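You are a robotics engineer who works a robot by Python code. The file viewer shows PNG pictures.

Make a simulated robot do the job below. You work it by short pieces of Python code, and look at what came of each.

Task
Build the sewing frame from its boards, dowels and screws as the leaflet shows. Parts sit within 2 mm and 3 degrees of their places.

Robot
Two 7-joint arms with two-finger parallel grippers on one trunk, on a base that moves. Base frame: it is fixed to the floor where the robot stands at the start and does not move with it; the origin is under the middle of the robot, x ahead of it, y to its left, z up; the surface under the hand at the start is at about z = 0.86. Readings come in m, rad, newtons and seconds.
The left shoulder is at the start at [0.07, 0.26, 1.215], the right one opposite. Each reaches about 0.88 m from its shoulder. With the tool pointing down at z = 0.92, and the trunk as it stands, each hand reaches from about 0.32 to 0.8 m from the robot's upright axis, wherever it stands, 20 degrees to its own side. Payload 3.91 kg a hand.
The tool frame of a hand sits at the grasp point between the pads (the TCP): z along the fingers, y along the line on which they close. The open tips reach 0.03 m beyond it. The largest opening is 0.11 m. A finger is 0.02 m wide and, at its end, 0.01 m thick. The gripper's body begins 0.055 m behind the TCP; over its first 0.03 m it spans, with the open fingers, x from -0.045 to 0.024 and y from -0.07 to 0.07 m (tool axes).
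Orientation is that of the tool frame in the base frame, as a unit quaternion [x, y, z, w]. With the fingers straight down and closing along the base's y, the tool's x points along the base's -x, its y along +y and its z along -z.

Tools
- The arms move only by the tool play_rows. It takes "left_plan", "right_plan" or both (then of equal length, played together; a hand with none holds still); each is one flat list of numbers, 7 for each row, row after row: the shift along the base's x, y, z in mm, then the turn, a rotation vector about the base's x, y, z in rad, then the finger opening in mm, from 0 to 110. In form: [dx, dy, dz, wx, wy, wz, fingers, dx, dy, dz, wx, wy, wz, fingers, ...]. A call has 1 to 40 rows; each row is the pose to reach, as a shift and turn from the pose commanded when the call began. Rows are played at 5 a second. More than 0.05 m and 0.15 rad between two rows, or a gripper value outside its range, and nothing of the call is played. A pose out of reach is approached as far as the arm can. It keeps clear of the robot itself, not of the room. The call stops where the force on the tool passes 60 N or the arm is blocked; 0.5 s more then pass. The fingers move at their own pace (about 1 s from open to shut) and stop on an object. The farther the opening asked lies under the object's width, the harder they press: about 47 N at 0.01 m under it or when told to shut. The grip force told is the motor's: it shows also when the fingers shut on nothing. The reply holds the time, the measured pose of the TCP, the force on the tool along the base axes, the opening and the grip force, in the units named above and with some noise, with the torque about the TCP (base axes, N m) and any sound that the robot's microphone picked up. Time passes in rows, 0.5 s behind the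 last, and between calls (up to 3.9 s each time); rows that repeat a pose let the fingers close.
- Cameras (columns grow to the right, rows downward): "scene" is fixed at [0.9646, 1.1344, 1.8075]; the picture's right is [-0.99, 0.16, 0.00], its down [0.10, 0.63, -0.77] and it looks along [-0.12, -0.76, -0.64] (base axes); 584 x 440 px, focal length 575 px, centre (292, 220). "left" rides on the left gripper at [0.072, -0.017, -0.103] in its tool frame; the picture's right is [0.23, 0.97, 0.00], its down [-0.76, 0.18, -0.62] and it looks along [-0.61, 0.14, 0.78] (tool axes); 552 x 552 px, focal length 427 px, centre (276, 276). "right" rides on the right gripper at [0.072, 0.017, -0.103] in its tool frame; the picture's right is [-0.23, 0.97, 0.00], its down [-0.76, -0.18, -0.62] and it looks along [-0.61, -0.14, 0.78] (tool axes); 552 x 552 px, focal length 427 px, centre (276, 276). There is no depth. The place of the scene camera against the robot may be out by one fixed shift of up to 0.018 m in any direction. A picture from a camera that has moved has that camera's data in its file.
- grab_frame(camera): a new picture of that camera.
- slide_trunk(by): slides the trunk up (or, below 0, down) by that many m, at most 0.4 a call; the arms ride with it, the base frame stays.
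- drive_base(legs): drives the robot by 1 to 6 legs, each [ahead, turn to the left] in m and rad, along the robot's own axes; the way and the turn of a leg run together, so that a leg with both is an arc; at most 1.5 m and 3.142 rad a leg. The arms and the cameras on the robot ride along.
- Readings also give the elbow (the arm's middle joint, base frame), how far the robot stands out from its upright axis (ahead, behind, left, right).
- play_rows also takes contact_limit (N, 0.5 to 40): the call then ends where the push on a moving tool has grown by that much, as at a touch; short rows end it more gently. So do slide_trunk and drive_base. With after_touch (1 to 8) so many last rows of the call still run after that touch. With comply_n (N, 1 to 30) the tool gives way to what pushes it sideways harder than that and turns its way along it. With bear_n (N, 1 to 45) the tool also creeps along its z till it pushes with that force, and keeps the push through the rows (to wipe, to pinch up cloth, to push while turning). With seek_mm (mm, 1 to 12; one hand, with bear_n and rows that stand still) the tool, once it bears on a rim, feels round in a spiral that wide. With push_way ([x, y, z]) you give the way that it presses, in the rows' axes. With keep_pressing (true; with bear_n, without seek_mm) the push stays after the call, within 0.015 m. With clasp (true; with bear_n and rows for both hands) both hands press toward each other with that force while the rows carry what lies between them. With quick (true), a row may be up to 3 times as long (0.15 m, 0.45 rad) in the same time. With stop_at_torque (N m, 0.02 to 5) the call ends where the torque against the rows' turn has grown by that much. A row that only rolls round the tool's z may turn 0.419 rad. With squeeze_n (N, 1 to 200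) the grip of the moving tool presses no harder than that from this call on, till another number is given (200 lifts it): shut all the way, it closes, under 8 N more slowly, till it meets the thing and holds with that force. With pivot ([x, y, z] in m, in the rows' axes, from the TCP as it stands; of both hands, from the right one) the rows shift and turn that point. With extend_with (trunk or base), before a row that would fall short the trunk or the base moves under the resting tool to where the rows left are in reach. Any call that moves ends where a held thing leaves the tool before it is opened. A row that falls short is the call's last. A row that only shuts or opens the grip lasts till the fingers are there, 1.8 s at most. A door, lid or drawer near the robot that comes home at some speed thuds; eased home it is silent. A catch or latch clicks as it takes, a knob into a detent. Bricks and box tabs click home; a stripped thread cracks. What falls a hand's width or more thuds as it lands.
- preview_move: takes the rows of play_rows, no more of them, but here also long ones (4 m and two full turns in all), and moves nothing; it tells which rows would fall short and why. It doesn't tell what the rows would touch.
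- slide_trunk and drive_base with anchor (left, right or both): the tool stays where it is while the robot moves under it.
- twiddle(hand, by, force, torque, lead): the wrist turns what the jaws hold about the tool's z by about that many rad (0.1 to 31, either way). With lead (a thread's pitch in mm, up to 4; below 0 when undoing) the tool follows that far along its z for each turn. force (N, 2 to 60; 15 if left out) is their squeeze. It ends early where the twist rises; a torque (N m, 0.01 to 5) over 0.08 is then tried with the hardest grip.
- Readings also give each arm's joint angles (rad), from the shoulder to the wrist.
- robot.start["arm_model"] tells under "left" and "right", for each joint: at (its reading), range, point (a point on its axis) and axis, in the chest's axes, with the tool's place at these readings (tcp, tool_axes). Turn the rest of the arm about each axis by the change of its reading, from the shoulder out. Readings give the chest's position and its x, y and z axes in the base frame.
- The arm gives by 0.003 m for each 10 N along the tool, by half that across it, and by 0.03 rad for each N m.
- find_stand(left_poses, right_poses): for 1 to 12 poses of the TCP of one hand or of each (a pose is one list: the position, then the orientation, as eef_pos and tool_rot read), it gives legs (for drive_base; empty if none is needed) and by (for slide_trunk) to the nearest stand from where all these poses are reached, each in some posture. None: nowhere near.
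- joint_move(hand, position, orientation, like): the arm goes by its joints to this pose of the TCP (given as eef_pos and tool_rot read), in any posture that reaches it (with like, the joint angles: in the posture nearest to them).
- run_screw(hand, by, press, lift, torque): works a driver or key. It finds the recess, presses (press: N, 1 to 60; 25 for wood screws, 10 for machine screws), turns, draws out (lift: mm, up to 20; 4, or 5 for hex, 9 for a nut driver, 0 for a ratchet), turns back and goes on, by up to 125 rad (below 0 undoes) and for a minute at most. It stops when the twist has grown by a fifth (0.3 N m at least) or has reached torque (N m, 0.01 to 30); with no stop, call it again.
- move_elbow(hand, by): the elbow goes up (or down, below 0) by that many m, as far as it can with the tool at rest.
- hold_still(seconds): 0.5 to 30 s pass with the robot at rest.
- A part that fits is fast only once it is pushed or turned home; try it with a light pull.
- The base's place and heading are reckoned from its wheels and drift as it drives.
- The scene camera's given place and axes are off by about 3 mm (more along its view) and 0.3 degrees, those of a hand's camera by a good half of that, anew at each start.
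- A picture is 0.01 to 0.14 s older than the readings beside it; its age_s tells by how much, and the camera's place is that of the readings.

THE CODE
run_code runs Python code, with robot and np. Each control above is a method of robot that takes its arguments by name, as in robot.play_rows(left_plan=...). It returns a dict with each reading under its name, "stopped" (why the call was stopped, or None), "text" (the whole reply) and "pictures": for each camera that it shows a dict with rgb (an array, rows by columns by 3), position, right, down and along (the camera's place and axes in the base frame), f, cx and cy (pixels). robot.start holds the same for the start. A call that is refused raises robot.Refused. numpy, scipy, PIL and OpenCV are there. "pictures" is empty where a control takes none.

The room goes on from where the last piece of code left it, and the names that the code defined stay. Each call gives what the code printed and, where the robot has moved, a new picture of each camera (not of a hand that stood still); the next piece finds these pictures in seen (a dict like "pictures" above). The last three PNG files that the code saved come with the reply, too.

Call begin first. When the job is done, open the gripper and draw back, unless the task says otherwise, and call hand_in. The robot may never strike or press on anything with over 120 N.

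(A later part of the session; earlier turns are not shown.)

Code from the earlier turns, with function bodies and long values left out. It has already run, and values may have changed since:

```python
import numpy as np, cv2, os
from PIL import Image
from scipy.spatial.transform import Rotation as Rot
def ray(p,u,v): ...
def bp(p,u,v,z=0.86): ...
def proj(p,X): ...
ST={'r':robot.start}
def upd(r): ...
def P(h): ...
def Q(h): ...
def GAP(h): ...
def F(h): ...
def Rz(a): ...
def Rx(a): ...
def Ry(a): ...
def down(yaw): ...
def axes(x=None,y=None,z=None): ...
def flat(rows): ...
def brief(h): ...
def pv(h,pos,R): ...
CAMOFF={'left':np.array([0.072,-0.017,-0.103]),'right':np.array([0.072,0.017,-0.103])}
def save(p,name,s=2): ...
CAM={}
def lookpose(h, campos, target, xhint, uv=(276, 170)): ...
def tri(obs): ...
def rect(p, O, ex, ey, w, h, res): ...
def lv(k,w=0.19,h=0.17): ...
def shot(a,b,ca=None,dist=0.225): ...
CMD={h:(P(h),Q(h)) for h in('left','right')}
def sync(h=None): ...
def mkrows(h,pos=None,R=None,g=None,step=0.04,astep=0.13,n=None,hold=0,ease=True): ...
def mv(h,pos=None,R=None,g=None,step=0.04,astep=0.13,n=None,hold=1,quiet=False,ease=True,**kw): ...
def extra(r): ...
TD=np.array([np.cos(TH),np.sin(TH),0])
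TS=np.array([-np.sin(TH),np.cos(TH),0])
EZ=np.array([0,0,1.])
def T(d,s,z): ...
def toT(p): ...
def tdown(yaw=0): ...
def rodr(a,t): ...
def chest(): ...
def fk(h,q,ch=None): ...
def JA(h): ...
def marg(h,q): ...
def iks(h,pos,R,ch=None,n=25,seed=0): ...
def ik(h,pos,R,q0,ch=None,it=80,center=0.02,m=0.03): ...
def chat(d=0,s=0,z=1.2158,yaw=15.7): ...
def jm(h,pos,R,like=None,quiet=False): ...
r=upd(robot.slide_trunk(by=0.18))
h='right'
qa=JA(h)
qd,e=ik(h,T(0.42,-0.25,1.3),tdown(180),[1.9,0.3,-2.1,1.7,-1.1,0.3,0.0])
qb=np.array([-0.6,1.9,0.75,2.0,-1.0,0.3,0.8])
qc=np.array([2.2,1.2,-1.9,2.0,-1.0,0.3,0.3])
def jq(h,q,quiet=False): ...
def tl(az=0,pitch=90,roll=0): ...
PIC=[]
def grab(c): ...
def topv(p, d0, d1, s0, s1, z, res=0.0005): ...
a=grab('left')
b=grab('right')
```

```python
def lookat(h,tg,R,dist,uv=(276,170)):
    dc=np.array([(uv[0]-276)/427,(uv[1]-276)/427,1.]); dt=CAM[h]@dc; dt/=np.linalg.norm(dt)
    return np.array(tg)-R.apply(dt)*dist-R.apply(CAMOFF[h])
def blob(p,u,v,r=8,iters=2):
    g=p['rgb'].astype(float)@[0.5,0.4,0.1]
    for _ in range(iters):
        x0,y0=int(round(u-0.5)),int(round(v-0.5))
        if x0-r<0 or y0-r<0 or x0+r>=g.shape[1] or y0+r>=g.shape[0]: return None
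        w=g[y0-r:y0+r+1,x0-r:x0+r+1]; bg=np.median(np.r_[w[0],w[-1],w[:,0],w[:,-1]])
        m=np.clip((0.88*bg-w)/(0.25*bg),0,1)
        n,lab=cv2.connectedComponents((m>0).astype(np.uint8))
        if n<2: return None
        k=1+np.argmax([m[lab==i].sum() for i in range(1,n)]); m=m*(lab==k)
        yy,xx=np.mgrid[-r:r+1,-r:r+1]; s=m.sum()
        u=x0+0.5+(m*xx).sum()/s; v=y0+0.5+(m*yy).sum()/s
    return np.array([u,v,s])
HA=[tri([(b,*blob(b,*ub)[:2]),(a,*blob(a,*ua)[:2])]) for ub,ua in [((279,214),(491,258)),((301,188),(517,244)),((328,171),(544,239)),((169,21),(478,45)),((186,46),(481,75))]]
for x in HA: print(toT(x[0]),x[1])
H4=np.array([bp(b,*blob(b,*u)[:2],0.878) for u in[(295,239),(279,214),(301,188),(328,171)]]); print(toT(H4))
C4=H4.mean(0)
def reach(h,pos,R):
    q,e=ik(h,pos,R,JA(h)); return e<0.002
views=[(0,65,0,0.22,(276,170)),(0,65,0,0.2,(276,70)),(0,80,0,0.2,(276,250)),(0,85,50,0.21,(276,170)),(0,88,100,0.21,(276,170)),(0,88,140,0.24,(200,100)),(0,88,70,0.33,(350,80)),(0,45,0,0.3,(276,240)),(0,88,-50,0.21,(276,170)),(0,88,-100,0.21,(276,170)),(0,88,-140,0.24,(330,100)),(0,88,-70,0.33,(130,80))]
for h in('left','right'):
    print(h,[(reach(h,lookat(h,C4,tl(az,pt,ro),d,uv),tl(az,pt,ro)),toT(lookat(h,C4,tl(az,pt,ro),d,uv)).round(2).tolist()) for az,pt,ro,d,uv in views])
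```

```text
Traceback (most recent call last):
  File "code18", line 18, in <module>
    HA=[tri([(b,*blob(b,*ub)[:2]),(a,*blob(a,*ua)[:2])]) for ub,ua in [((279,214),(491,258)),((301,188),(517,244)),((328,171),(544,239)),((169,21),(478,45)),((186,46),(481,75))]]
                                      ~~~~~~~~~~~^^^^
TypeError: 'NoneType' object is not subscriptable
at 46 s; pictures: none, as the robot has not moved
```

```python
r=upd(robot.drive_base(legs=[[0.10,-0.016]])); sync(); print(r['robot x, y, heading'],r['stopped'],extra(r))
r=upd(robot.slide_trunk(by=-0.09)); sync(); print(r['chest position'])
H4=np.array([bp(b,*blob(b,*u)[:2],0.878) for u in[(295,239),(279,214),(301,188),(328,171)]]); print(toT(H4))
C4=H4.mean(0)
def reach(h,pos,R):
    q,e=ik(h,pos,R,JA(h)); return e<0.002
views=[(0,65,0,0.22,(276,170)),(0,65,0,0.2,(276,70)),(0,80,0,0.2,(276,250)),(0,80,50,0.21,(276,170)),(0,80,100,0.21,(276,170)),(0,80,140,0.24,(200,100)),(0,80,70,0.33,(350,80)),(0,45,0,0.3,(276,240)),(0,80,-50,0.21,(276,170)),(0,80,-100,0.21,(276,170)),(0,80,-140,0.24,(330,100)),(0,80,-70,0.33,(130,80))]
for h in('left','right'):
    print(h,[(reach(h,lookat(h,C4,tl(az,pt,ro),d,uv),tl(az,pt,ro)),toT(lookat(h,C4,tl(az,pt,ro),d,uv)).round(2).tolist()) for az,pt,ro,d,uv in views])
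```

```text
[0.0972, 0.0277, 0.271] None 
[0.0962, 0.0279, 1.3045]
[[ 0.6556 -0.2247  0.878 ]
 [ 0.6871 -0.2122  0.878 ]
 [ 0.7109 -0.2425  0.878 ]
 [ 0.724  -0.2758  0.878 ]]
left [(np.False_, [0.67, -0.23, 0.97]), (np.False_, [0.63, -0.25, 0.95]), (np.False_, [0.72, -0.23, 0.94]), (np.False_, [0.69, -0.25, 0.97]), (np.False_, [0.68, -0.25, 0.96]), (np.False_, [0.65, -0.21, 1.0]), (np.False_, [0.7, -0.21, 1.1]), (np.False_, [0.65, -0.22, 1.05]), (np.False_, [0.69, -0.23, 0.97]), (np.False_, [0.67, -0.23, 0.96]), (np.False_, [0.67, -0.27, 1.0]), (np.False_, [0.75, -0.25, 1.09])]
right [(np.True_, [0.67, -0.24, 0.97]), (np.True_, [0.63, -0.23, 0.95]), (np.True_, [0.72, -0.25, 0.94]), (np.True_, [0.69, -0.25, 0.97]), (np.True_, [0.67, -0.25, 0.96]), (np.True_, [0.66, -0.2, 1.0]), (np.True_, [0.71, -0.24, 1.1]), (np.True_, [0.65, -0.26, 1.05]), (np.True_, [0.69, -0.23, 0.97]), (np.True_, [0.68, -0.23, 0.96]), (np.True_, [0.65, -0.26, 1.0]), (np.True_, [0.74, -0.29, 1.09])]
at 50 s; pictures: scene, right, left
```

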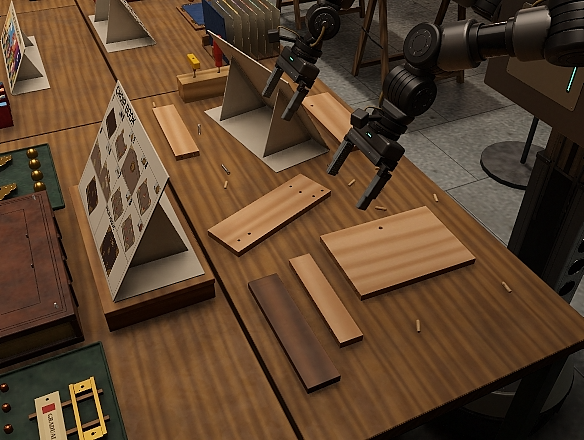

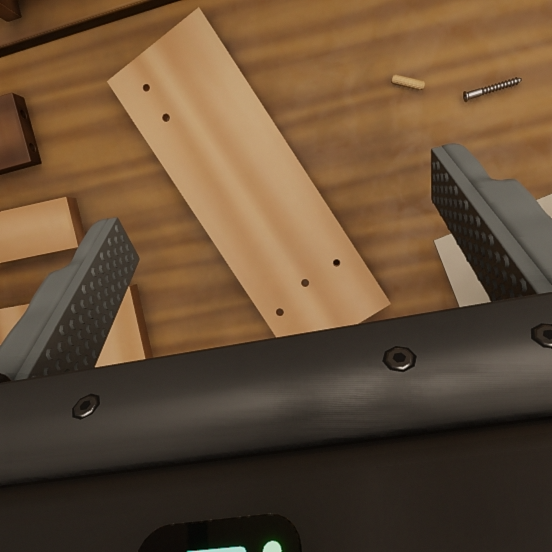

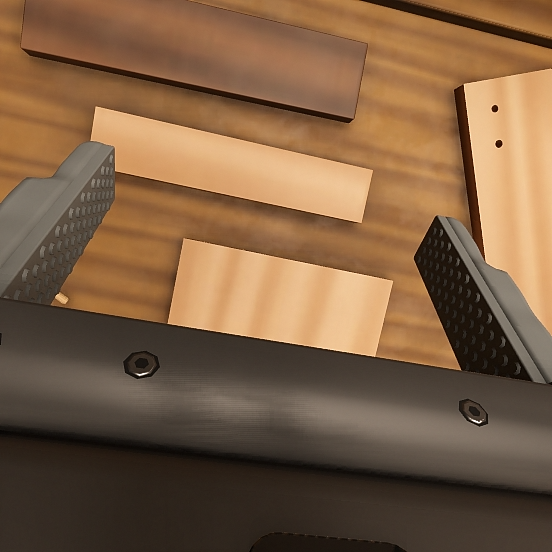

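```python
mv('left',T(0.55,0.3,1.2),tl(0,80))
CV={'right':[],'left':[]}
def mvl(h,pos,R,**kw):
    # long move, split if needed
    p0,R0=CMD[h]; w=(R*R0.inv()).as_rotvec(); n=max(np.linalg.norm(np.array(pos)-p0)/0.04,np.linalg.norm(w)/0.13)
    k=int(np.ceil(n/34)) or 1
    for i in range(1,k+1): r=mv(h,p0+(np.array(pos)-p0)*i/k,Rot.from_rotvec(w*i/k)*R0,**kw)
    return r
mv('right',T(0.68,-0.24,1.1),tl(0,65),quiet=True)
for az,pt,ro,d,uv in views:
    R=tl(az,pt,ro); pos=lookat('right',C4,R,d,uv)
    mvl('right',pos,R,hold=4,quiet=True); CV['right'].append(grab('right'))
    print((P('right')-pos).round(4),toT(ST['r']['right_elbow']).round(2),ST['r']['chest position'][2])
mv('right',T(0.6,-0.25,1.15),tl(0,80),quiet=True)
def sheet(ims,nc,name,s=1):
    h,w=ims[0].shape[:2]; nr=(len(ims)+nc-1)//nc; M=np.zeros((nr*h,nc*w,3),np.uint8)
    for i,m in enumerate(ims): M[i//nc*h:(i//nc+1)*h,i%nc*w:(i%nc+1)*w]=m
    Image.fromarray(M).resize((int(nc*w*s),int(nr*h*s)),Image.LANCZOS).save(name)
sheet([p['rgb'][:380] for p in CV['right']],4,'a.png',0.6)
```

```text
left t 52.7 p [0.4506 0.4349 1.1996] z [ 0.165  0.045 -0.985] y [ 0.27  -0.963  0.001] F [0.9, 0.4, -0.2] gap 0.1099 gf 0.0 stop None
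left joints allow a turn about the tool's z of: [2.793, -3.142]
[ 0.0029  0.0031 -0.0023] [ 0.51 -0.44  1.34] 1.3047
[ 0.0003  0.0015 -0.    ] [ 0.51 -0.44  1.31] 1.2996
[-0.0019  0.0004 -0.0009] [ 0.52 -0.39  1.31] 1.2996
[ 0.0009  0.0015 -0.0026] [ 0.51 -0.43  1.31] 1.3027
[-0.0003  0.0013 -0.0031] [ 0.5  -0.44  1.28] 1.3039
[ 0.0011  0.0014 -0.0011] [ 0.52 -0.4   1.32] 1.2986
[ 0.0007  0.0002 -0.0032] [ 0.5  -0.41  1.41] 1.3014
[ 0.0009  0.0003 -0.0017] [ 0.48 -0.47  1.36] 1.301
[-0.0009  0.0025 -0.001 ] [ 0.52 -0.4   1.34] 1.2966
[ 0.0019  0.0014 -0.0012] [ 0.52 -0.39  1.34] 1.2931
[ 0.001  -0.0001 -0.0013] [ 0.49 -0.43  1.37] 1.289
[ 0.0014  0.0008 -0.0018] [ 0.5  -0.42  1.39] 1.289
at 90 s; pictures: scene, right, left, a.png
```

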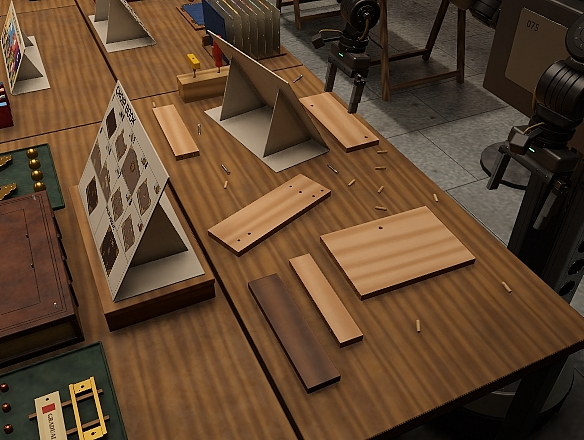

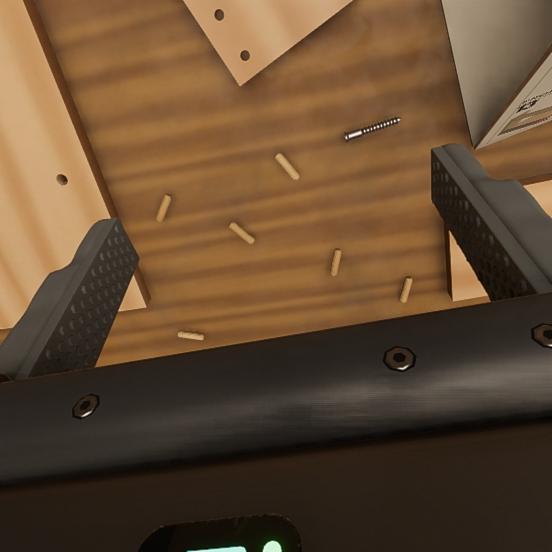

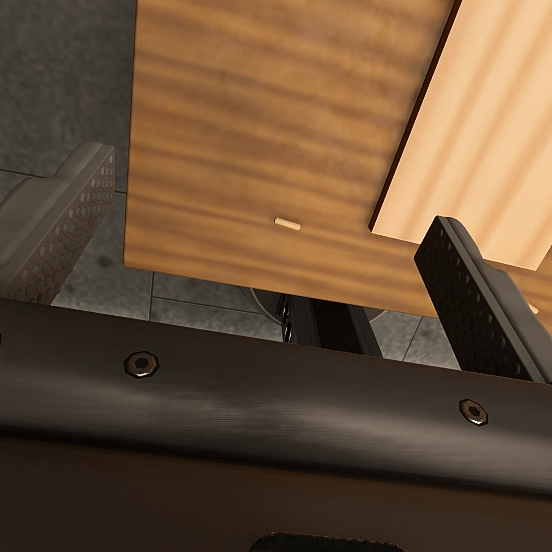

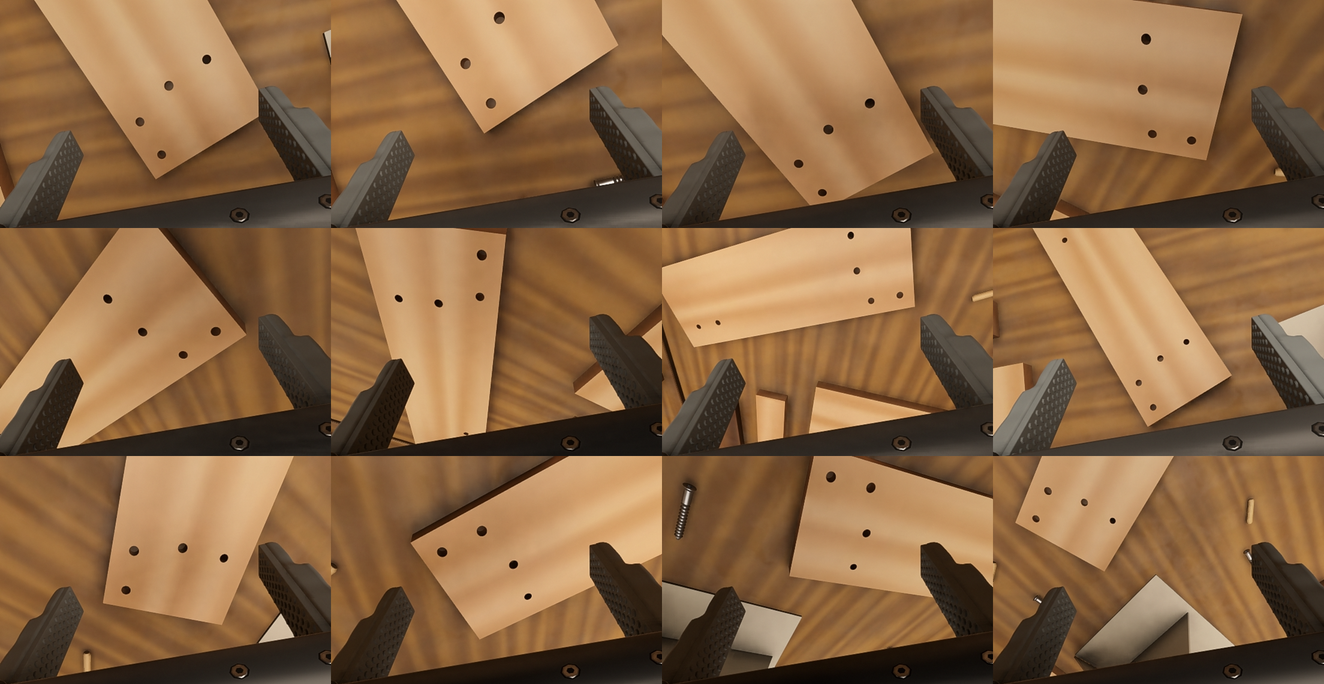

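```python
from scipy.optimize import least_squares
def corr(p,x):
    M=np.stack([p['right'],p['down'],p['along']],1); U,_,Vt=np.linalg.svd(M); M=U@Vt
    M2=M@Rot.from_rotvec(x[3:6]).as_matrix()
    q=dict(p); q.update(position=np.array(p['position'])+M@x[:3],right=M2[:,0],down=M2[:,1],along=M2[:,2])
    if len(x)>6: q['f']=p['f']*(1+x[6])
    return q
def collect(ps,X,rad=0.004):
    obs=[]
    for i,p in enumerate(ps):
        for j,x in enumerate(X):
            u,v=proj(p,x); dist=(x-p['position'])@p['along']; r=int(rad*427/dist*1.5+4)
            bl=blob(p,u,v,r,3)
            if bl is not None and np.hypot(bl[0]-u,bl[1]-v)<10 and bl[2]<1.5*np.pi*(rad*427/dist)**2: obs.append((i,j,bl[0],bl[1]))
    return obs
def ba(ps,X,obs,nf=6):
    def res(z):
        Xs=z[nf:].reshape(-1,3); cs=[corr(p,z[:nf]) for p in ps]
        return np.concatenate([proj(cs[i],Xs[j])-[u,v] for i,j,u,v in obs]+[z[:3]/0.002*0.3,z[3:6]/0.004*0.3])
    s=least_squares(res,np.r_[np.zeros(nf),X.ravel()],loss='soft_l1',f_scale=0.5,x_scale=0.001)
    r=s.fun[:-6].reshape(-1,2); cov=np.linalg.inv(s.jac.T@s.jac)*np.mean(r**2)
    print('n',len(obs),'rms0',np.sqrt(np.mean(res(np.r_[np.zeros(nf),s.x[nf:]])[:-6]**2)),'rms',np.sqrt(np.mean(r**2)),'\nx',s.x[:nf]*1000,'\nsd',np.sqrt(np.diag(cov))[:nf]*1000)
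    return s.x[:nf],s.x[nf:].reshape(-1,3),r
obsR=collect(CV['right'],H4)
for nf in(7,6):
    xR,XR,r=ba(CV['right'],H4,obsR,nf); print(toT(XR))
for i in range(12): print(i,np.array([r[k] for k,o in enumerate(obsR) if o[0]==i]).round(2).tolist())
```

```text
n 46 rms0 2.6042550064731516 rms 0.7360170940905412 
x [  1.048   -2.3333  -0.7993 -10.7927  -1.0016   7.3944 -16.1177] 
sd [0.4584 1.0095 2.1998 3.7113 2.2902 2.607  9.4718]
[[ 0.6553 -0.2256  0.8784]
 [ 0.6871 -0.2133  0.8783]
 [ 0.7108 -0.2438  0.878 ]
 [ 0.7238 -0.2774  0.8781]]
n 46 rms0 2.5802967668674555 rms 0.7564438357250464 
x [ 1.3109 -1.2292 -4.372  -6.518  -2.1976  7.358 ] 
sd [0.5253 0.8104 0.7077 2.7164 2.4497 2.8695]
[[ 0.6553 -0.2256  0.8786]
 [ 0.687  -0.2132  0.8785]
 [ 0.7108 -0.2439  0.8784]
 [ 0.7237 -0.2775  0.8783]]
0 [[-0.44, -0.03], [-0.51, -0.09], [-0.42, -0.17], [-0.21, -0.04]]
1 [[-0.52, 2.65], [-0.71, 2.6], [-0.49, 2.58]]
2 [[0.1, -0.38], [0.12, -0.11], [-0.09, 0.06], [-0.23, 0.23]]
3 [[-0.02, -0.07], [0.06, -0.15], [0.04, -0.16], [0.23, -0.16]]
4 [[-0.41, -0.1], [-0.24, -0.37], [-0.17, -0.18], [-0.05, -0.02]]
5 [[0.26, -0.94], [0.26, -1.02], [0.16, -1.1], [0.13, -1.31]]
6 [[1.04, -0.09], [0.87, -0.04], [0.82, -0.2]]
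7 [[-0.52, 0.07], [-0.45, -0.08], [-0.33, -0.1], [-0.22, -0.06]]
8 [[0.14, -1.24], [0.19, -1.54], [0.56, -1.57], [0.79, -1.38]]
9 [[0.14, 1.06], [0.24, 0.97], [0.22, 0.67], [0.07, 0.22]]
10 [[0.63, 0.41], [0.83, 0.32], [0.58, 0.31], [0.33, 0.07]]
11 [[-0.45, 1.42], [-0.57, 1.39], [-0.39, 1.24], [-0.44, 1.07]]
at 90 s; pictures: none, as the robot has not moved
```

```python
def meas4(p,x=xR):
    q=corr(p,x); o=collect([q],XR); return (toT(np.array([bp(q,u,v,0.8785)-XR[j] for i,j,u,v in o]).mean(0))[:2]*1000).round(2)
R=tl(0,70); pos=lookat('right',C4,R,0.22)
mv('right',pos,R,hold=1)
for i in range(5):
    p=grab('right'); print(meas4(p),p['position'],p['along'],p['age_s'],(P('right')-pos).round(4)); upd(robot.hold_still(seconds=0.5))
for dlt in ([0.02,0,0],[-0.02,0,0],[0,0.02,0],[0,-0.02,0],[0,0,0.03]):
    mv('right',pos+dlt,quiet=True,hold=0); mv('right',pos,quiet=True,hold=5)
    p=grab('right'); print(dlt,meas4(p),(P('right')-pos).round(4),(Q('right')*R.inv()).as_rotvec().round(4))
```

```text
right t 91.8 p [ 0.7172 -0.0488  0.9741] z [ 0.329  0.094 -0.94 ] y [ 0.274 -0.962 -0.   ] F [1.1, 0.5, 0.9] gap 0.1101 gf 0.1 stop None
right joints allow a turn about the tool's z of: [3.491, -2.793]
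[-0.17  0.48] [ 0.7533 -0.0561  1.0965] [-0.3296  0.0538 -0.9426] 0.021 [-0.0006  0.0013 -0.001 ]
[-0.1   0.36] [ 0.7534 -0.0562  1.0965] [-0.3295  0.0547 -0.9426] 0.031 [-0.0006  0.0014 -0.001 ]
[-0.06  0.39] [ 0.7535 -0.0562  1.0965] [-0.3296  0.0547 -0.9426] 0.042 [-0.0005  0.0014 -0.0009]
[-0.14  0.41] [ 0.7534 -0.0562  1.0966] [-0.3295  0.0547 -0.9426] 0.019 [-0.0005  0.0014 -0.0009]
[-0.11  0.37] [ 0.7534 -0.0562  1.0966] [-0.3295  0.0546 -0.9426] 0.029 [-0.0006  0.0014 -0.0009]
[0.02, 0, 0] [-0.76  0.1 ] [-0.001   0.0003 -0.0024] [0.0001 0.0022 0.001 ]
[-0.02, 0, 0] [0.51 0.35] [ 0.0011  0.0013 -0.0025] [0.002  0.0001 0.0035]
[0, 0.02, 0] [0.47 0.  ] [ 0.0014  0.0005 -0.0043] [0.002  0.0025 0.0013]
[0, -0.02, 0] [ 0.44 -0.  ] [ 0.0011  0.001  -0.0031] [ 0.0004 -0.0001  0.0012]
[0, 0, 0.03] [-0.19  0.48] [ 0.0005  0.0004 -0.0012] [ 0.0004 -0.0001  0.0012]
at 105 s; pictures: scene, right
```

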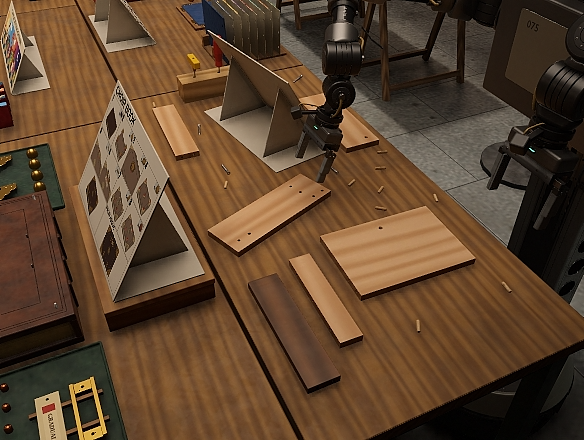

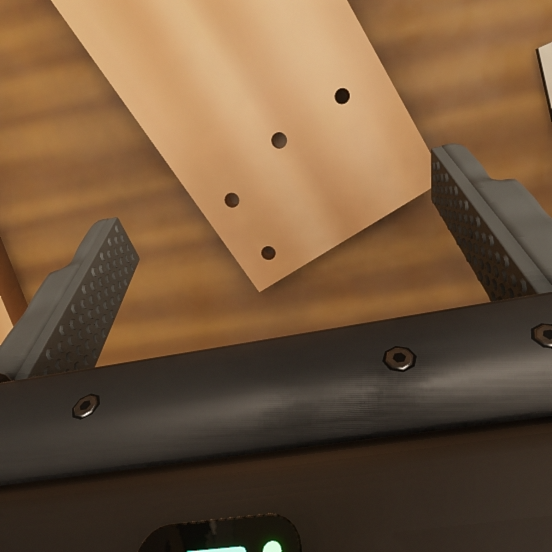

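```python
XC={'right':xR.copy(),'left':np.zeros(6)}
_grab=grab
def grab(c):
    p=_grab(c)
    if c=='scene': return p
    q=corr(p,XC[c]); q['raw']=p; return q
from scipy.ndimage import map_coordinates, gaussian_filter
def gray(p,sig=0.6):
    if 'g' not in p: p['g']=gaussian_filter(p['rgb'].astype(float),(sig,sig,0))
    return p['g']
def edgepts(p,A,B,w=6,n=30,mask=None,sign=0,thr=3):
    # subpixel edge points near the projected 3D segment
    g=gray(p); ts=np.linspace(0.06,0.94,n); X=np.array(A)+ts[:,None]*(np.array(B)-np.array(A)); uv=proj(p,X)
    t=uv[-1]-uv[0]; t/=np.linalg.norm(t); nn=np.array([-t[1],t[0]]); o=np.arange(-w,w+0.01,0.25); out=[]
    for c,tt in zip(uv,ts):
        if not(w+2<c[0]<g.shape[1]-w-2 and w+2<c[1]<g.shape[0]-w-2): continue
        if mask is not None and mask[int(c[1]),int(c[0])]: continue
        pr=0
        for k in(-1.5,0,1.5):
            q=c+k*t+o[:,None]*nn-0.5; pr=pr+np.stack([map_coordinates(g[...,ch],[q[:,1],q[:,0]],order=1,mode='nearest') for ch in range(3)],1)/3
        d=(pr[4:]-pr[:-4]); m=np.linalg.norm(d,axis=1) if sign==0 else sign*d.sum(1)/1.7
        i=int(np.argmax(m))
        if m[i]<thr or i<2 or i>len(m)-3: continue
        ww=np.clip(m[max(0,i-4):i+5]-0.6*m[i],0,None); oo=o[2:-2][max(0,i-4):i+5]
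        out.append(np.r_[c+nn*(ww@oo/ww.sum()),m[i],tt])
    return np.array(out).reshape(-1,4)
def handmask(h):
    m=np.zeros((552,552),np.uint8)
    if h=='right':
        cv2.fillPoly(m,[np.array([(0,372),(552,288),(552,552),(0,552)])],1)
        cv2.fillPoly(m,[np.array([(0,335),(95,212),(124,212),(146,258),(100,375),(0,380)])],1)
        cv2.fillPoly(m,[np.array([(425,140),(468,138),(552,205),(552,300),(485,305),(425,205)])],1)
    else:
        cv2.fillPoly(m,[np.array([(0,292),(552,375),(552,552),(0,552)])],1)
        cv2.fillPoly(m,[np.array([(0,195),(80,135),(122,138),(122,200),(58,310),(0,300)])],1)
        cv2.fillPoly(m,[np.array([(408,258),(432,210),(462,212),(552,335),(552,385),(455,372)])],1)
    return m
MASK={h:handmask(h) for h in('left','right')}
pb=corr(b,xR)
cs=np.array([bp(pb,*u,0.8785) for u in[(290,258),(373,205),(137,15)]]); print(toT(cs))
eZ=cs[2]-cs[0]; eZ/=np.linalg.norm(eZ); eY=np.cross(eZ,EZ); print(toT(eZ),toT(eY),np.linalg.norm(cs[2]-cs[0]),(cs[1]-cs[0])@eY)
for i in(0,2,3,4,7,8,9):
    q=corr(CV['right'][i],xR); o=collect([q],XR); off=np.array([bp(q,u,v,0.8785)-XR[j] for _,j,u,v in o]).mean(0)
    out=[]
    for A,B,e in[(cs[0],cs[0]+eZ*0.15,eY),(cs[1],cs[1]+eZ*0.15,eY),(cs[0],cs[1],eZ)]:
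        E=edgepts(q,A,B,8,mask=MASK['right']); X=np.array([bp(q,u,v,0.8785)-off for u,v in E[:,:2]])
        out.append(round(float(np.median((X-cs[0])@e))*1000,2) if len(X) else None)
    print(i,out,[round(2*np.sqrt(blob(q,u,v,13)[2]/np.pi)*((XR[j]-q['position'])@q['along'])/427*1000,1) for _,j,u,v in o])
print('holes',(np.c_[(XR-cs[0])@eY,(XR-cs[0])@eZ]*1000).round(1))
tp=np.array([bp(pb,*blob(pb,*u)[:2],0.8785) for u in[(186,46),(169,21)]]); print((np.c_[(tp-cs[0])@eY,(tp-cs[0])@eZ]*1000).round(1))
```

```text
[[ 0.6324 -0.215   0.8785]
 [ 0.6739 -0.32    0.8785]
 [ 0.9405 -0.0966  0.8785]]
[0.9335 0.3586 0.    ] [ 0.3586 -0.9335  0.    ] 0.3300163892619819 0.11294363642759507
0 [0.8, 113.12, 1.54] [np.float64(7.8), np.float64(7.8), np.float64(7.9), np.float64(7.5)]
2 [0.65, 113.41, 1.38] [np.float64(7.2), np.float64(7.4), np.float64(7.7), np.float64(7.4)]
3 [0.62, 113.36, 1.58] [np.float64(7.5), np.float64(7.4), np.float64(7.8), np.float64(7.6)]
4 [0.43, 113.27, 1.38] [np.float64(7.6), np.float64(7.2), np.float64(7.4), np.float64(7.0)]
7 [0.71, 113.0, 1.55] [np.float64(7.7), np.float64(7.6), np.float64(7.6), np.float64(7.1)]
8 [1.02, 112.95, 1.5] [np.float64(7.6), np.float64(7.9), np.float64(7.8), np.float64(7.1)]
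9 [0.87, 113.38, 1.58] [np.float64(7.8), np.float64(7.9), np.float64(7.4), np.float64(6.5)]
holes [[18.1 17.5]
 [18.  51.6]
 [55.1 62.8]
 [91.1 62.8]]
[[ 28.3 268.4]
 [ 28.1 302.3]]
at 105 s; pictures: none, as the robot has not moved
```

```python
def crop(p,X,half=40,s=8,name=None):
    u,v=proj(p,X); M=np.array([[s,0,-(u-half)*s+s/2-0.5],[0,s,-(v-half)*s+s/2-0.5]],float)
    im=cv2.warpAffine(p['rgb'],M,(int(2*half*s),int(2*half*s)),flags=cv2.INTER_CUBIC)
    if name: Image.fromarray(im).save(name)
    return im
sc=T(0.554,-0.345,0.865)
R=tl(0,85); mv('right',lookat('right',sc+T(0,0.03,0),R,0.18),R,hold=3); p1=grab('right')
im1=topv(p1,0.50,0.60,-0.40,-0.24,0.864,0.0002)
R=tl(-75,20); pos=lookat('right',sc,R,0.2,(276,170)); print(toT(pos),reach('right',pos,R))
Image.fromarray(im1).save('a.png')
```

```text
right t 106.8 p [ 0.616  -0.1554  0.9226] z [ 0.083  0.026 -0.996] y [ 0.272 -0.962 -0.002] F [-0.1, -0.2, 0.5] gap 0.1101 gf 0.1 stop None
right joints allow a turn about the tool's z of: [3.316, -2.618]
[ 0.5339 -0.277   0.9006] False
at 107 s; pictures: scene, right, a.png
```

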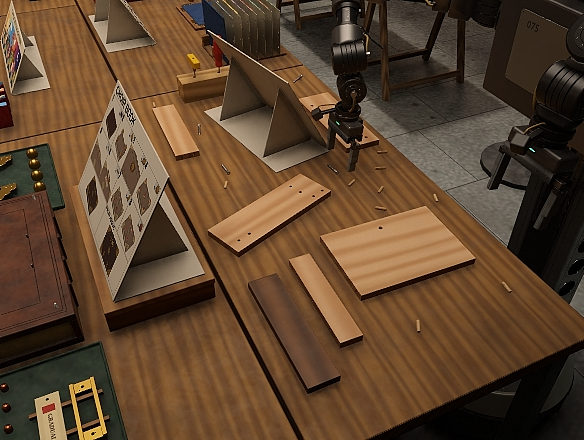

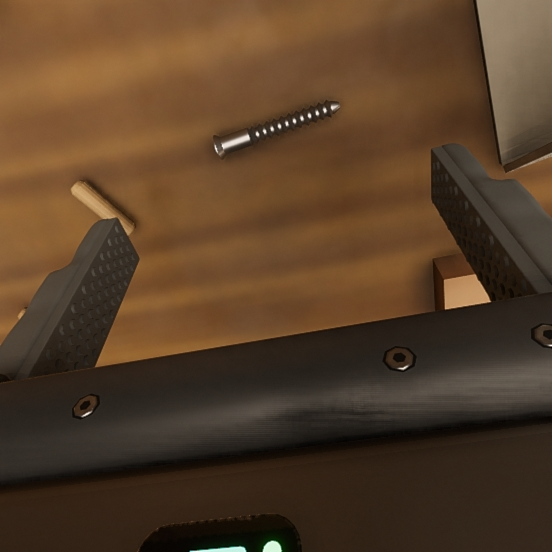

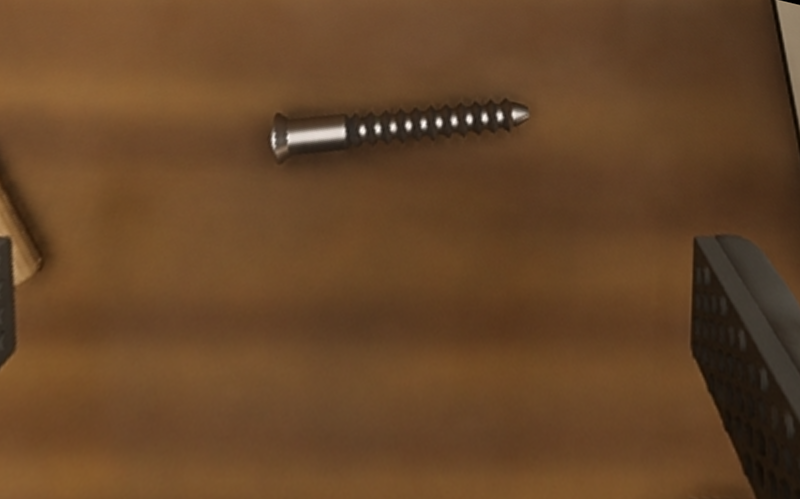

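```python
mv('right',T(0.56,-0.2,1.05),quiet=True)
mv('right',T(0.62,-0.08,1.06),tl(-90,90),g=0,hold=4)
tg=T(0.62,-0.08,1.13); R=tl(-80,0); pos=lookat('left',tg,R,0.36,(276,170)); print(toT(pos))
q,e=ik('left',pos,R,JA('left')); print(q,e,toT(fk('left',q)[2]))
```

```text
right t 112.6 p [0.6195 0.0906 1.0583] z [ 0.003 -0.002 -1.   ] y [-0.963 -0.27  -0.002] F [-0.1, 0.1, 0.5] gap 0.0 gf 36.4 stop None
right joints allow a turn about the tool's z of: [1.571, -4.712]
[0.5983 0.1439 1.2039]
[ 1.3328  1.0659 -1.5603  2.0663  0.038   0.396  -1.7826] 8.266834690394398e-11 [[0.1713 0.1879 1.2929]
 [0.1715 0.2601 1.2929]
 [0.2253 0.3593 1.2799]
 [0.3771 0.5755 1.2435]
 [0.5241 0.3964 1.2101]
 [0.5653 0.331  1.2038]
 [0.5749 0.2769 1.2039]]
at 113 s; pictures: scene, right
```

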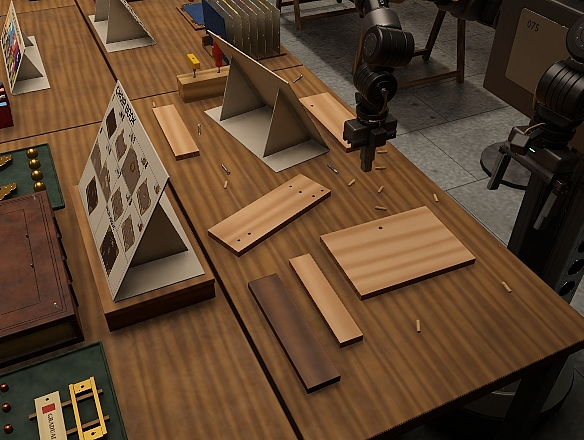

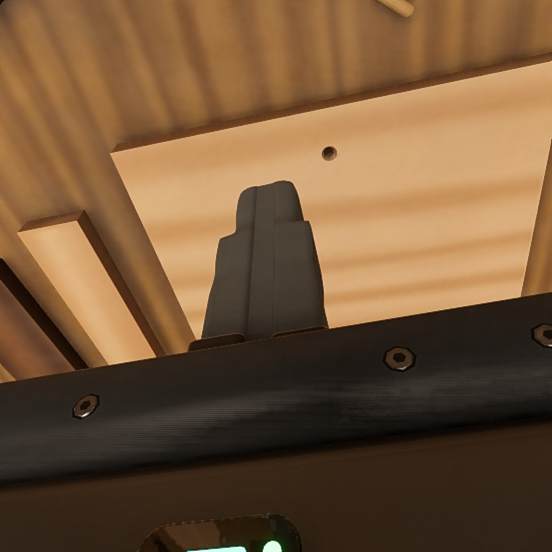

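```python
mvl('left',pos,R,hold=3); g1=grab('left')
def toolview(p,h,ex,ey,off=0):
    Rt=Q(h); ex=Rt.apply(ex); ey=Rt.apply(ey); n=np.cross(ex,ey)
    im=rect(p,P(h)-0.12*ex-0.2*ey+off*n,ex,ey,0.24,0.25,0.0004).copy()
    for k in range(-100,101,20): cv2.line(im,(int((k+120)/0.4),0),(int((k+120)/0.4),8 if k else 625),(255,255,0),1)
    for k in range(-200,41,20): cv2.line(im,(0,int((k+200)/0.4)),(8 if k else 600,int((k+200)/0.4)),(255,255,0),1)
    return im
i1=toolview(g1,'right',[0,1,0],[0,0,1])
mv('right',R=tl(0,90),hold=3); g2=grab('left'); i2=toolview(g2,'right',[1,0,0],[0,0,1])
sheet([np.clip(255*(i/255.)**0.6,0,255).astype(np.uint8) for i in(i1,i2)],2,'a.png')
```

```text
left t 116.7 p [0.5381 0.3002 1.2047] z [ 0.431 -0.902 -0.004] y [-0.902 -0.431 -0.001] F [0.5, -0.1, -0.7] gap 0.1099 gf 0.2 stop None
left joints allow a turn about the tool's z of: [1.222, -4.712]
right t 120.4 p [0.6188 0.0922 1.0584] z [ 0.002  0.002 -1.   ] y [ 0.273 -0.962 -0.002] F [0.2, 0.4, 0.7] gap 0.0 gf 36.0 stop None
right joints allow a turn about the tool's z of: [3.142, -3.142]
at 120 s; pictures: scene, right, left, a.png
```

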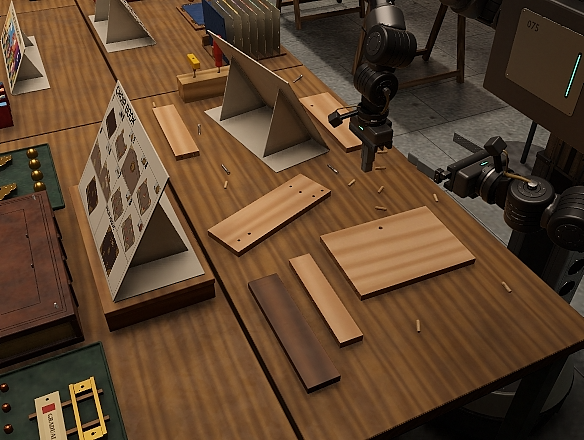

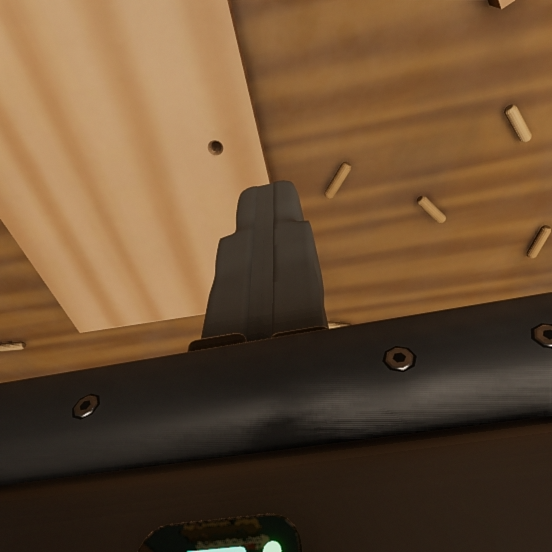

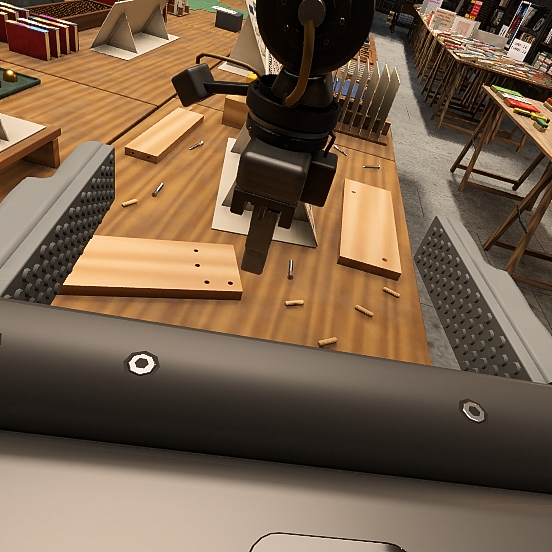

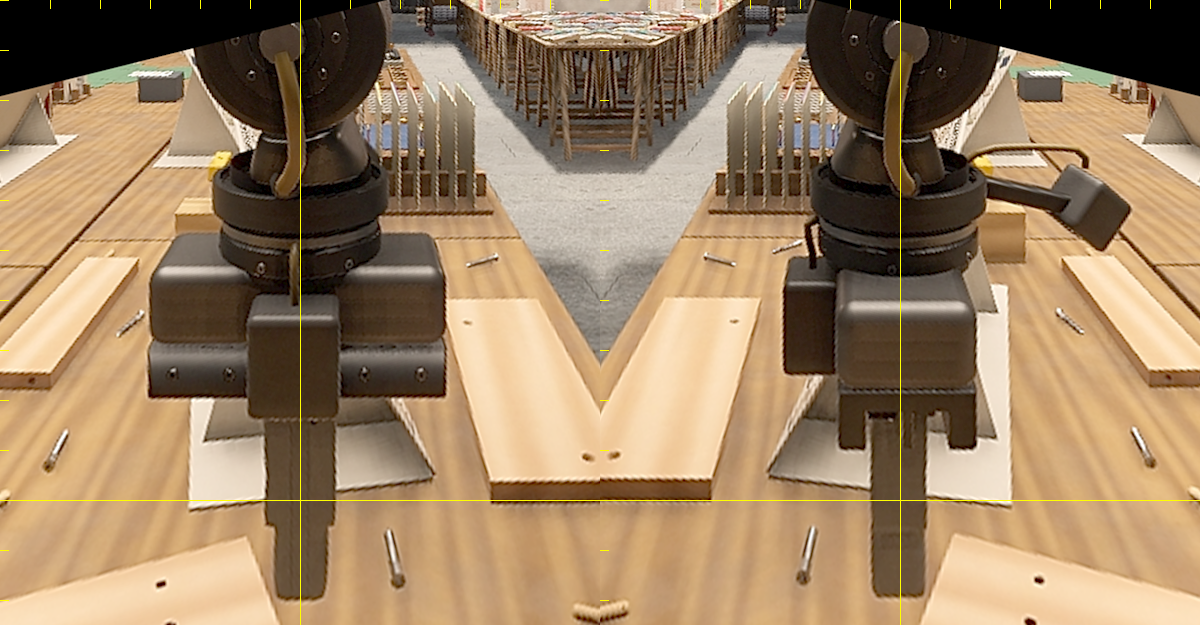

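```python
mvl('left',T(0.55,0.28,1.15),tl(0,80),quiet=True)
def fine(h,pos,R=None,tol=0.0005,atol=0.006,n=4,hold=2,gain=0.8):
    pos=np.array(pos,float); R=CMD[h][1] if R is None else R
    for i in range(n):
        e=pos-P(h); w=(R*Q(h).inv()).as_rotvec()
        if np.linalg.norm(e)<tol and np.linalg.norm(w)<atol: break
        mv(h,CMD[h][0]+gain*e,Rot.from_rotvec(w*gain)*CMD[h][1],n=1,hold=hold,quiet=True)
    return (P(h)-pos)*1000
def touch(h,vec,lim=3,step=0.002,**kw):
    vec=np.array(vec,float); n=int(np.ceil(np.linalg.norm(vec)/step))
    return mv(h,CMD[h][0]+vec,n=n,hold=0,ease=False,contact_limit=lim,**kw)
def still(t=0.5):
    return upd(robot.hold_still(seconds=t))
def MF(h): return np.array(ST['r'].get(h+'_mean force',ST['r'][h+'_force']))
mv('right',T(0.58,-0.19,1.0),tl(0,90),quiet=True)
mv('right',T(0.58,-0.19,0.905),hold=3)
print(fine('right',T(0.58,-0.19,0.905),tl(0,90)))
r=touch('right',[0,0,-0.025]); print(r['text'])
still(1); print(P('right'),MF('right'))
mv('right',P('right')+[0,0,0.001],hold=3); print(MF('right'))
mv('right',T(0.58,-0.19,1.0),g=110)
```

```text
right t 127.5 p [ 0.6111 -0.0265  0.9031] z [ 0.002  0.002 -1.   ] y [ 0.271 -0.962 -0.002] F [0.0, 0.8, 0.2] gap 0.0 gf 36.1 stop None
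right joints allow a turn about the tool's z of: [3.316, -2.967]
[-2.0753 -1.8368 -1.4   ]
right t 132.8 p [ 0.6077 -0.0252  0.8901] z [ 0.002  0.002 -1.   ] y [ 0.266 -0.964 -0.002] F [-0.2, -1.3, -0.8] gap 0.0 gf 36.4 stop stopped in row 10 (right hand): the force on the tool changed by as much as was asked; the commanded pose now lies on the row's line, as far along as the tool got
right joints allow a turn about the tool's z of: [3.316, -2.967] | stopped in row 10 (right hand): the force on the tool changed by as much as was asked; the commanded pose now lies on the row's line, as far along as the tool got
t: 132.8
left_eef_pos: [0.4531, 0.4199, 1.1517]
left_tool_rot: [0.987, 0.136, 0.086, -0.01]
left_force: [0.1, -0.7, -0.1]
left_wrist_torque: [0.04, 0.0, -0.01]
left_finger_gap: 0.1099
left_grasp_force: 0.0
left_joint angles: [2.335, 0.696, -2.206, 2.276, -1.11, 0.195, -0.087]
left_elbow: [0.2624, 0.5761, 1.4907]
right_eef_pos: [0.6077, -0.0252, 0.8901]
right_tool_rot: [0.991, 0.134, 0.001, -0.001]
right_force: [-0.2, -1.3, -0.8]
right_wrist_torque: [-0.02, 0.01, 0.05]
right_finger_gap: 0.0
right_grasp_force: 36.4
right_joint angles: [1.604, 0.379, -2.171, 1.799, -0.988, -0.098, -0.185]
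right_elbow: [0.6083, -0.2191, 1.2832]
right joints allow a turn about the tool's z of: [3.316, -2.967]
trunk travel left (down, up): [-0.803, 0.137]
robot x, y, heading: [0.0982, 0.0283, 0.269]
stands out: [0.58, 0.284, 0.563, 0.451]
chest position: [0.0973, 0.0267, 1.2926]
chest axes: [[0.9638, 0.2665, -0.0002], [-0.2665, 0.9638, -0.0001], [0.0001, 0.0001, 1.0]]
stopped in row 10 (right hand): the force on the tool changed by as much as was asked; the commanded pose now lies on the row's line, as far along as the tool got
[ 0.6078 -0.0252  0.8901] [-0.37  0.06  0.45]
right t 135.4 p [ 0.6081 -0.0259  0.8901] z [ 0.004  0.003 -1.   ] y [ 0.266 -0.964 -0.001] F [0.6, 0.2, -0.5] gap 0.0 gf 36.1 stop None
right joints allow a turn about the tool's z of: [3.316, -2.967]
[-0.02 -0.11  0.12]
right t 136.8 p [ 0.608  -0.0261  1.0017] z [ 0.006 -0.001 -1.   ] y [ 0.266 -0.964  0.003] F [0.2, -0.9, 0.0] gap 0.1096 gf 0.0 stop None
right joints allow a turn about the tool's z of: [3.142, -2.967]
at 137 s; pictures: scene, right, left
```

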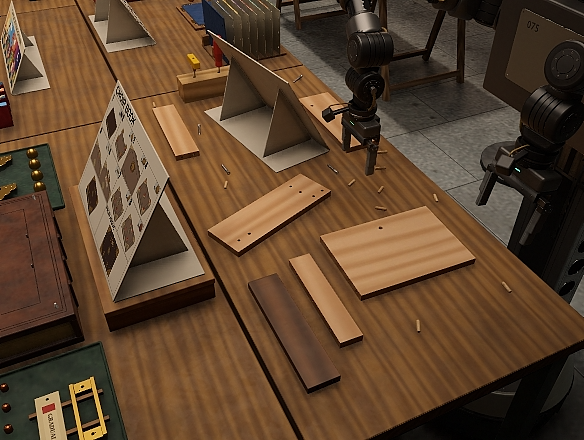

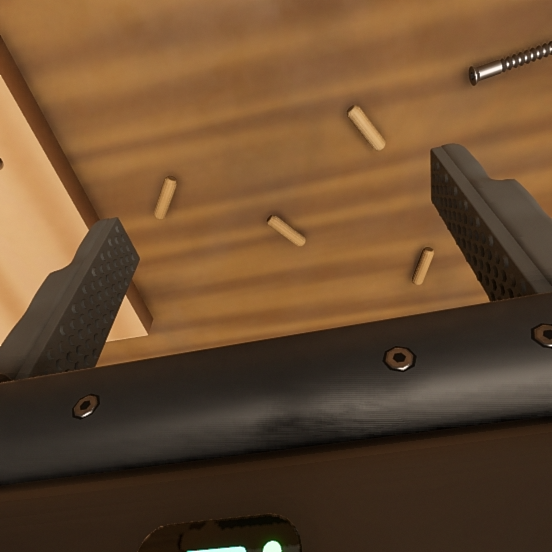

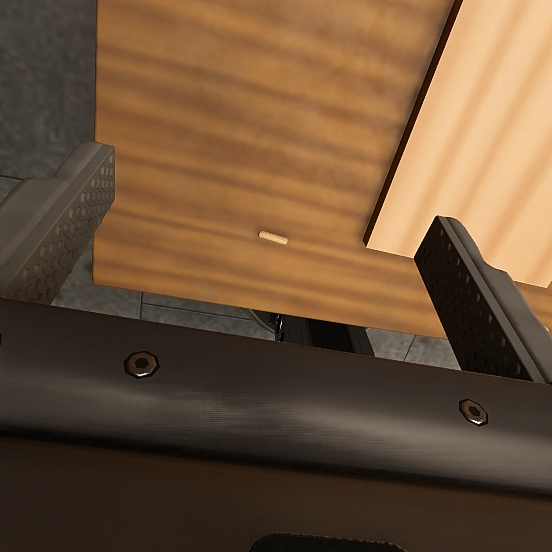

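```python
h='right'; p0=CMD[h][0].copy()
def st(dl,hold=1,n=1):
    mv(h,CMD[h][0]+np.array(dl)/1000,n=n,hold=hold,quiet=True); print('cmd',((CMD[h][0]-p0)*1000).round(1),'meas',((P(h)-p0)*1000).round(1),'t',ST['r']['t'],ST['r']['chest position'])
for dl in [[0,0,0],[1,0,0],[1,0,0],[1,0,0],[0,0,0],[-1,0,0],[-1,0,0],[-1,0,0],[0,1,0],[0,1,0],[0,1,0],[0,-1,0],[0,-1,0],[0,-1,0],[0,0,-1],[0,0,-1],[0,0,-1],[0,0,1],[0,0,1],[0,0,1]]: st(dl)
for i in range(3): st([0,0,0],hold=5)
```

```text
cmd [0. 0. 0.] meas [-1.8  0.1  1.5] t 137.3 [0.0967, 0.0289, 1.2915]
cmd [1. 0. 0.] meas [-0.6 -0.9  1.7] t 137.9 [0.0967, 0.0289, 1.2915]
cmd [2. 0. 0.] meas [1.6 0.9 0.2] t 138.6 [0.0967, 0.0289, 1.2915]
cmd [3. 0. 0.] meas [ 3.1 -1.1 -0.1] t 139.3 [0.0967, 0.0289, 1.2915]
cmd [3. 0. 0.] meas [ 3.  -1.1 -0.1] t 139.7 [0.0967, 0.0289, 1.2915]
cmd [2. 0. 0.] meas [ 2.1  0.2 -0.1] t 140.3 [0.0967, 0.0289, 1.2915]
cmd [1. 0. 0.] meas [ 2.1  0.1 -0.1] t 140.7 [0.0967, 0.0288, 1.2915]
cmd [0. 0. 0.] meas [ 0.5 -0.1  0.4] t 141.2 [0.0967, 0.0288, 1.2915]
cmd [0. 1. 0.] meas [1.5 0.4 0.7] t 141.8 [0.0967, 0.0289, 1.2915]
cmd [0. 2. 0.] meas [-0.6  2.8 -0.4] t 142.3 [0.0967, 0.0289, 1.2915]
cmd [0. 3. 0.] meas [ 1.1  2.  -1. ] t 142.8 [0.0967, 0.0288, 1.2915]
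cmd [0. 2. 0.] meas [ 1.1  1.5 -1.2] t 143.3 [0.0967, 0.0289, 1.2915]
cmd [0. 1. 0.] meas [-0.4  3.2  0.6] t 143.9 [0.0967, 0.0289, 1.2915]
cmd [0. 0. 0.] meas [ 1.   0.8 -0.8] t 144.4 [0.0967, 0.0289, 1.2915]
cmd [ 0.  0. -1.] meas [ 0.6 -0.9 -1.8] t 145.0 [0.0967, 0.0289, 1.2915]
cmd [ 0.  0. -2.] meas [ 0.2  0.1 -1.5] t 145.4 [0.0968, 0.029, 1.2915]
cmd [ 0.  0. -3.] meas [ 0.2 -0.  -3.9] t 145.9 [0.0967, 0.0289, 1.2915]
cmd [ 0.  0. -2.] meas [ 1.6  0.2 -3.1] t 146.5 [0.0967, 0.0289, 1.2915]
cmd [ 0.  0. -1.] meas [ 2.6 -2.6 -1.2] t 146.9 [0.0967, 0.0288, 1.2915]
cmd [0. 0. 0.] meas [ 0.9 -0.  -0.9] t 147.4 [0.0967, 0.0289, 1.2915]
cmd [0. 0. 0.] meas [ 0.9 -0.1 -1. ] t 148.7 [0.0967, 0.0289, 1.2915]
cmd [0. 0. 0.] meas [ 0.9 -0.1 -1. ] t 150.0 [0.0967, 0.0289, 1.2915]
cmd [0. 0. 0.] meas [ 0.9 -0.1 -1. ] t 151.3 [0.0967, 0.0289, 1.2915]
at 151 s; pictures: scene, right
```

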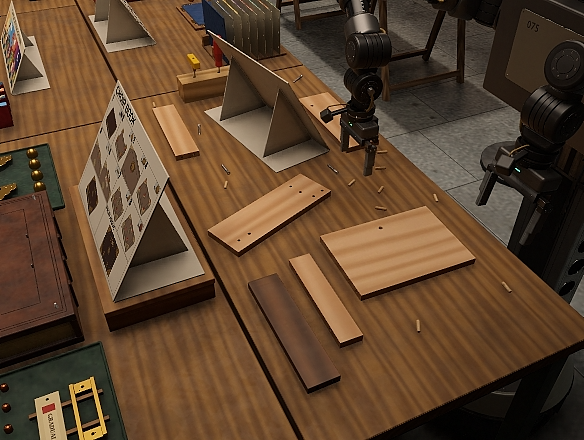

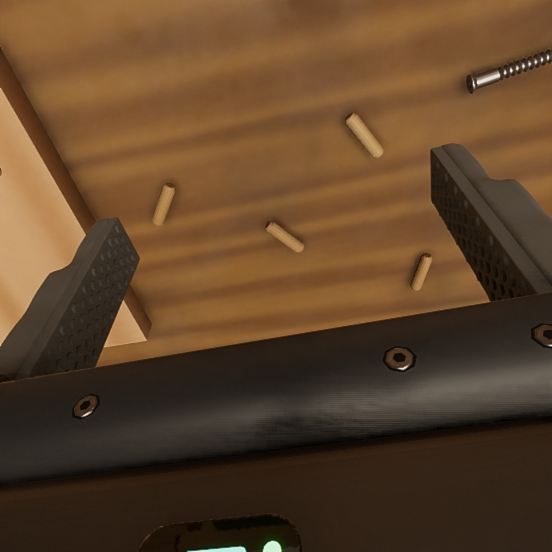

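```python
ZT=0.860
def fine(h,pos,R=None,tol=0.0009,atol=0.008,n=8,gain=0.45):
    pos=np.array(pos,float); R=CMD[h][1] if R is None else R
    for i in range(n):
        e=pos-P(h); w=(R*Q(h).inv()).as_rotvec()
        if np.linalg.norm(e)<tol and np.linalg.norm(w)<atol: break
        mv(h,CMD[h][0]+gain*e,Rot.from_rotvec(w*gain)*CMD[h][1],n=1,hold=1,quiet=True)
    return ((P(h)-pos)*1000).round(1)
def findrod(p,d,s,kind='dowel',rad=0.018,z=None):
    res=0.0004; W=0.06; z=(ZT+0.004) if z is None else z
    im=topv(p,d-W,d+W,s-W,s+W,z,res).astype(np.float32)
    if kind=='dowel': f=im.sum(2)/3; L,D=0.030,0.008
    else: f=-(im[...,0]-im[...,2])/(im.sum(2)/3+20)*100; L,D=0.050,0.007
    yy,xx=np.mgrid[-80:81,-80:81]*res; best=(-1e9,)
    N=im.shape[0]; Y,X=np.mgrid[:N,:im.shape[1]]; ok=np.hypot(X*res-W,Y*res-W)<rad
    def sc(a):
        ca,sa=np.cos(np.radians(a)),np.sin(np.radians(a)); u=-yy*ca-xx*sa; v=yy*sa-xx*ca
        inn=(np.abs(u)<L/2)&(np.abs(v)<D/2); out=(np.abs(u)<L/2+0.003)&(np.abs(v)<D/2+0.003)&~inn
        k=(inn/inn.sum()-out/out.sum()).astype(np.float32); m=cv2.filter2D(f,-1,k); m[~ok]=-1e9
        i=np.unravel_index(np.argmax(m),m.shape); return (float(m[i]),a,i)
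    best=max(sc(a) for a in range(0,180,6)); best=max(sc(a) for a in np.arange(best[1]-4,best[1]+4.1,1))
    v,a,i=best; dd=d+W-i[0]*res; ss=s+W-i[1]*res
    vis=im.astype(np.uint8).copy(); ca,sa=np.cos(np.radians(a)),np.sin(np.radians(a))
    c=[(i[1]-(uu*sa+vv*ca)/res,i[0]-(uu*ca-vv*sa)/res) for uu,vv in[(L/2,D/2),(L/2,-D/2),(-L/2,-D/2),(-L/2,D/2)]]
    cv2.polylines(vis,[np.round(c).astype(np.int32)],True,(0,255,255),1)
    return dict(d=round(dd,4),s=round(ss,4),a=float(a),score=round(v,1)),vis
R=tl(0,80); mv('right',lookat('right',T(0.46,-0.2,ZT),R,0.33,(276,180)),R,hold=3); p=grab('right')
ims=[]
for d,s in[(0.365,-0.119),(0.524,-0.141),(0.48,-0.212),(0.537,-0.274),(0.428,-0.299),(0.379,-0.37)]:
    o,v=findrod(p,d,s,rad=0.025); print(o); ims.append(v)
sheet(ims,6,'a.png',0.7)
E=edgepts(p,T(0.336,-0.1,ZT),T(0.336,-0.35,ZT),14,mask=MASK['right']); print(toT(np.array([bp(p,u,v,ZT) for u,v in E[::4,:2]])))
```

```text
right t 153.0 p [ 0.5357 -0.0755  1.0644] z [ 0.169  0.046 -0.985] y [ 0.272 -0.962  0.002] F [0.9, 0.2, 0.3] gap 0.1096 gf 0.0 stop None
right joints allow a turn about the tool's z of: [2.618, -3.316]
{'d': np.float64(0.3498), 's': np.float64(-0.1358), 'a': 90.0, 'score': 31.1}
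{'d': np.float64(0.5252), 's': np.float64(-0.1238), 'a': 87.0, 'score': 9.9}
{'d': np.float64(0.488), 's': np.float64(-0.1884), 'a': 38.0, 'score': 17.3}
{'d': np.float64(0.5606), 's': np.float64(-0.2664), 'a': 77.0, 'score': 42.5}
{'d': np.float64(0.438), 's': np.float64(-0.3126), 'a': -2.0, 'score': 25.0}
{'d': np.float64(0.3974), 's': np.float64(-0.3576), 'a': 30.0, 'score': 20.8}
Traceback (most recent call last):
  File "code29", line 32, in <module>
    sheet(ims,6,'a.png',0.7)
    ~~~~~^^^^^^^^^^^^^^^^^^^
  File "code20", line 18, in sheet
    for i,m in enumerate(ims): M[i//nc*h:(i//nc+1)*h,i%nc*w:(i%nc+1)*w]=m
                               ~^^^^^^^^^^^^^^^^^^^^^^^^^^^^^^^^^^^^^^^
ValueError: could not broadcast input array from shape (299,300,3) into shape (300,300,3)
at 153 s; pictures: scene, right
```

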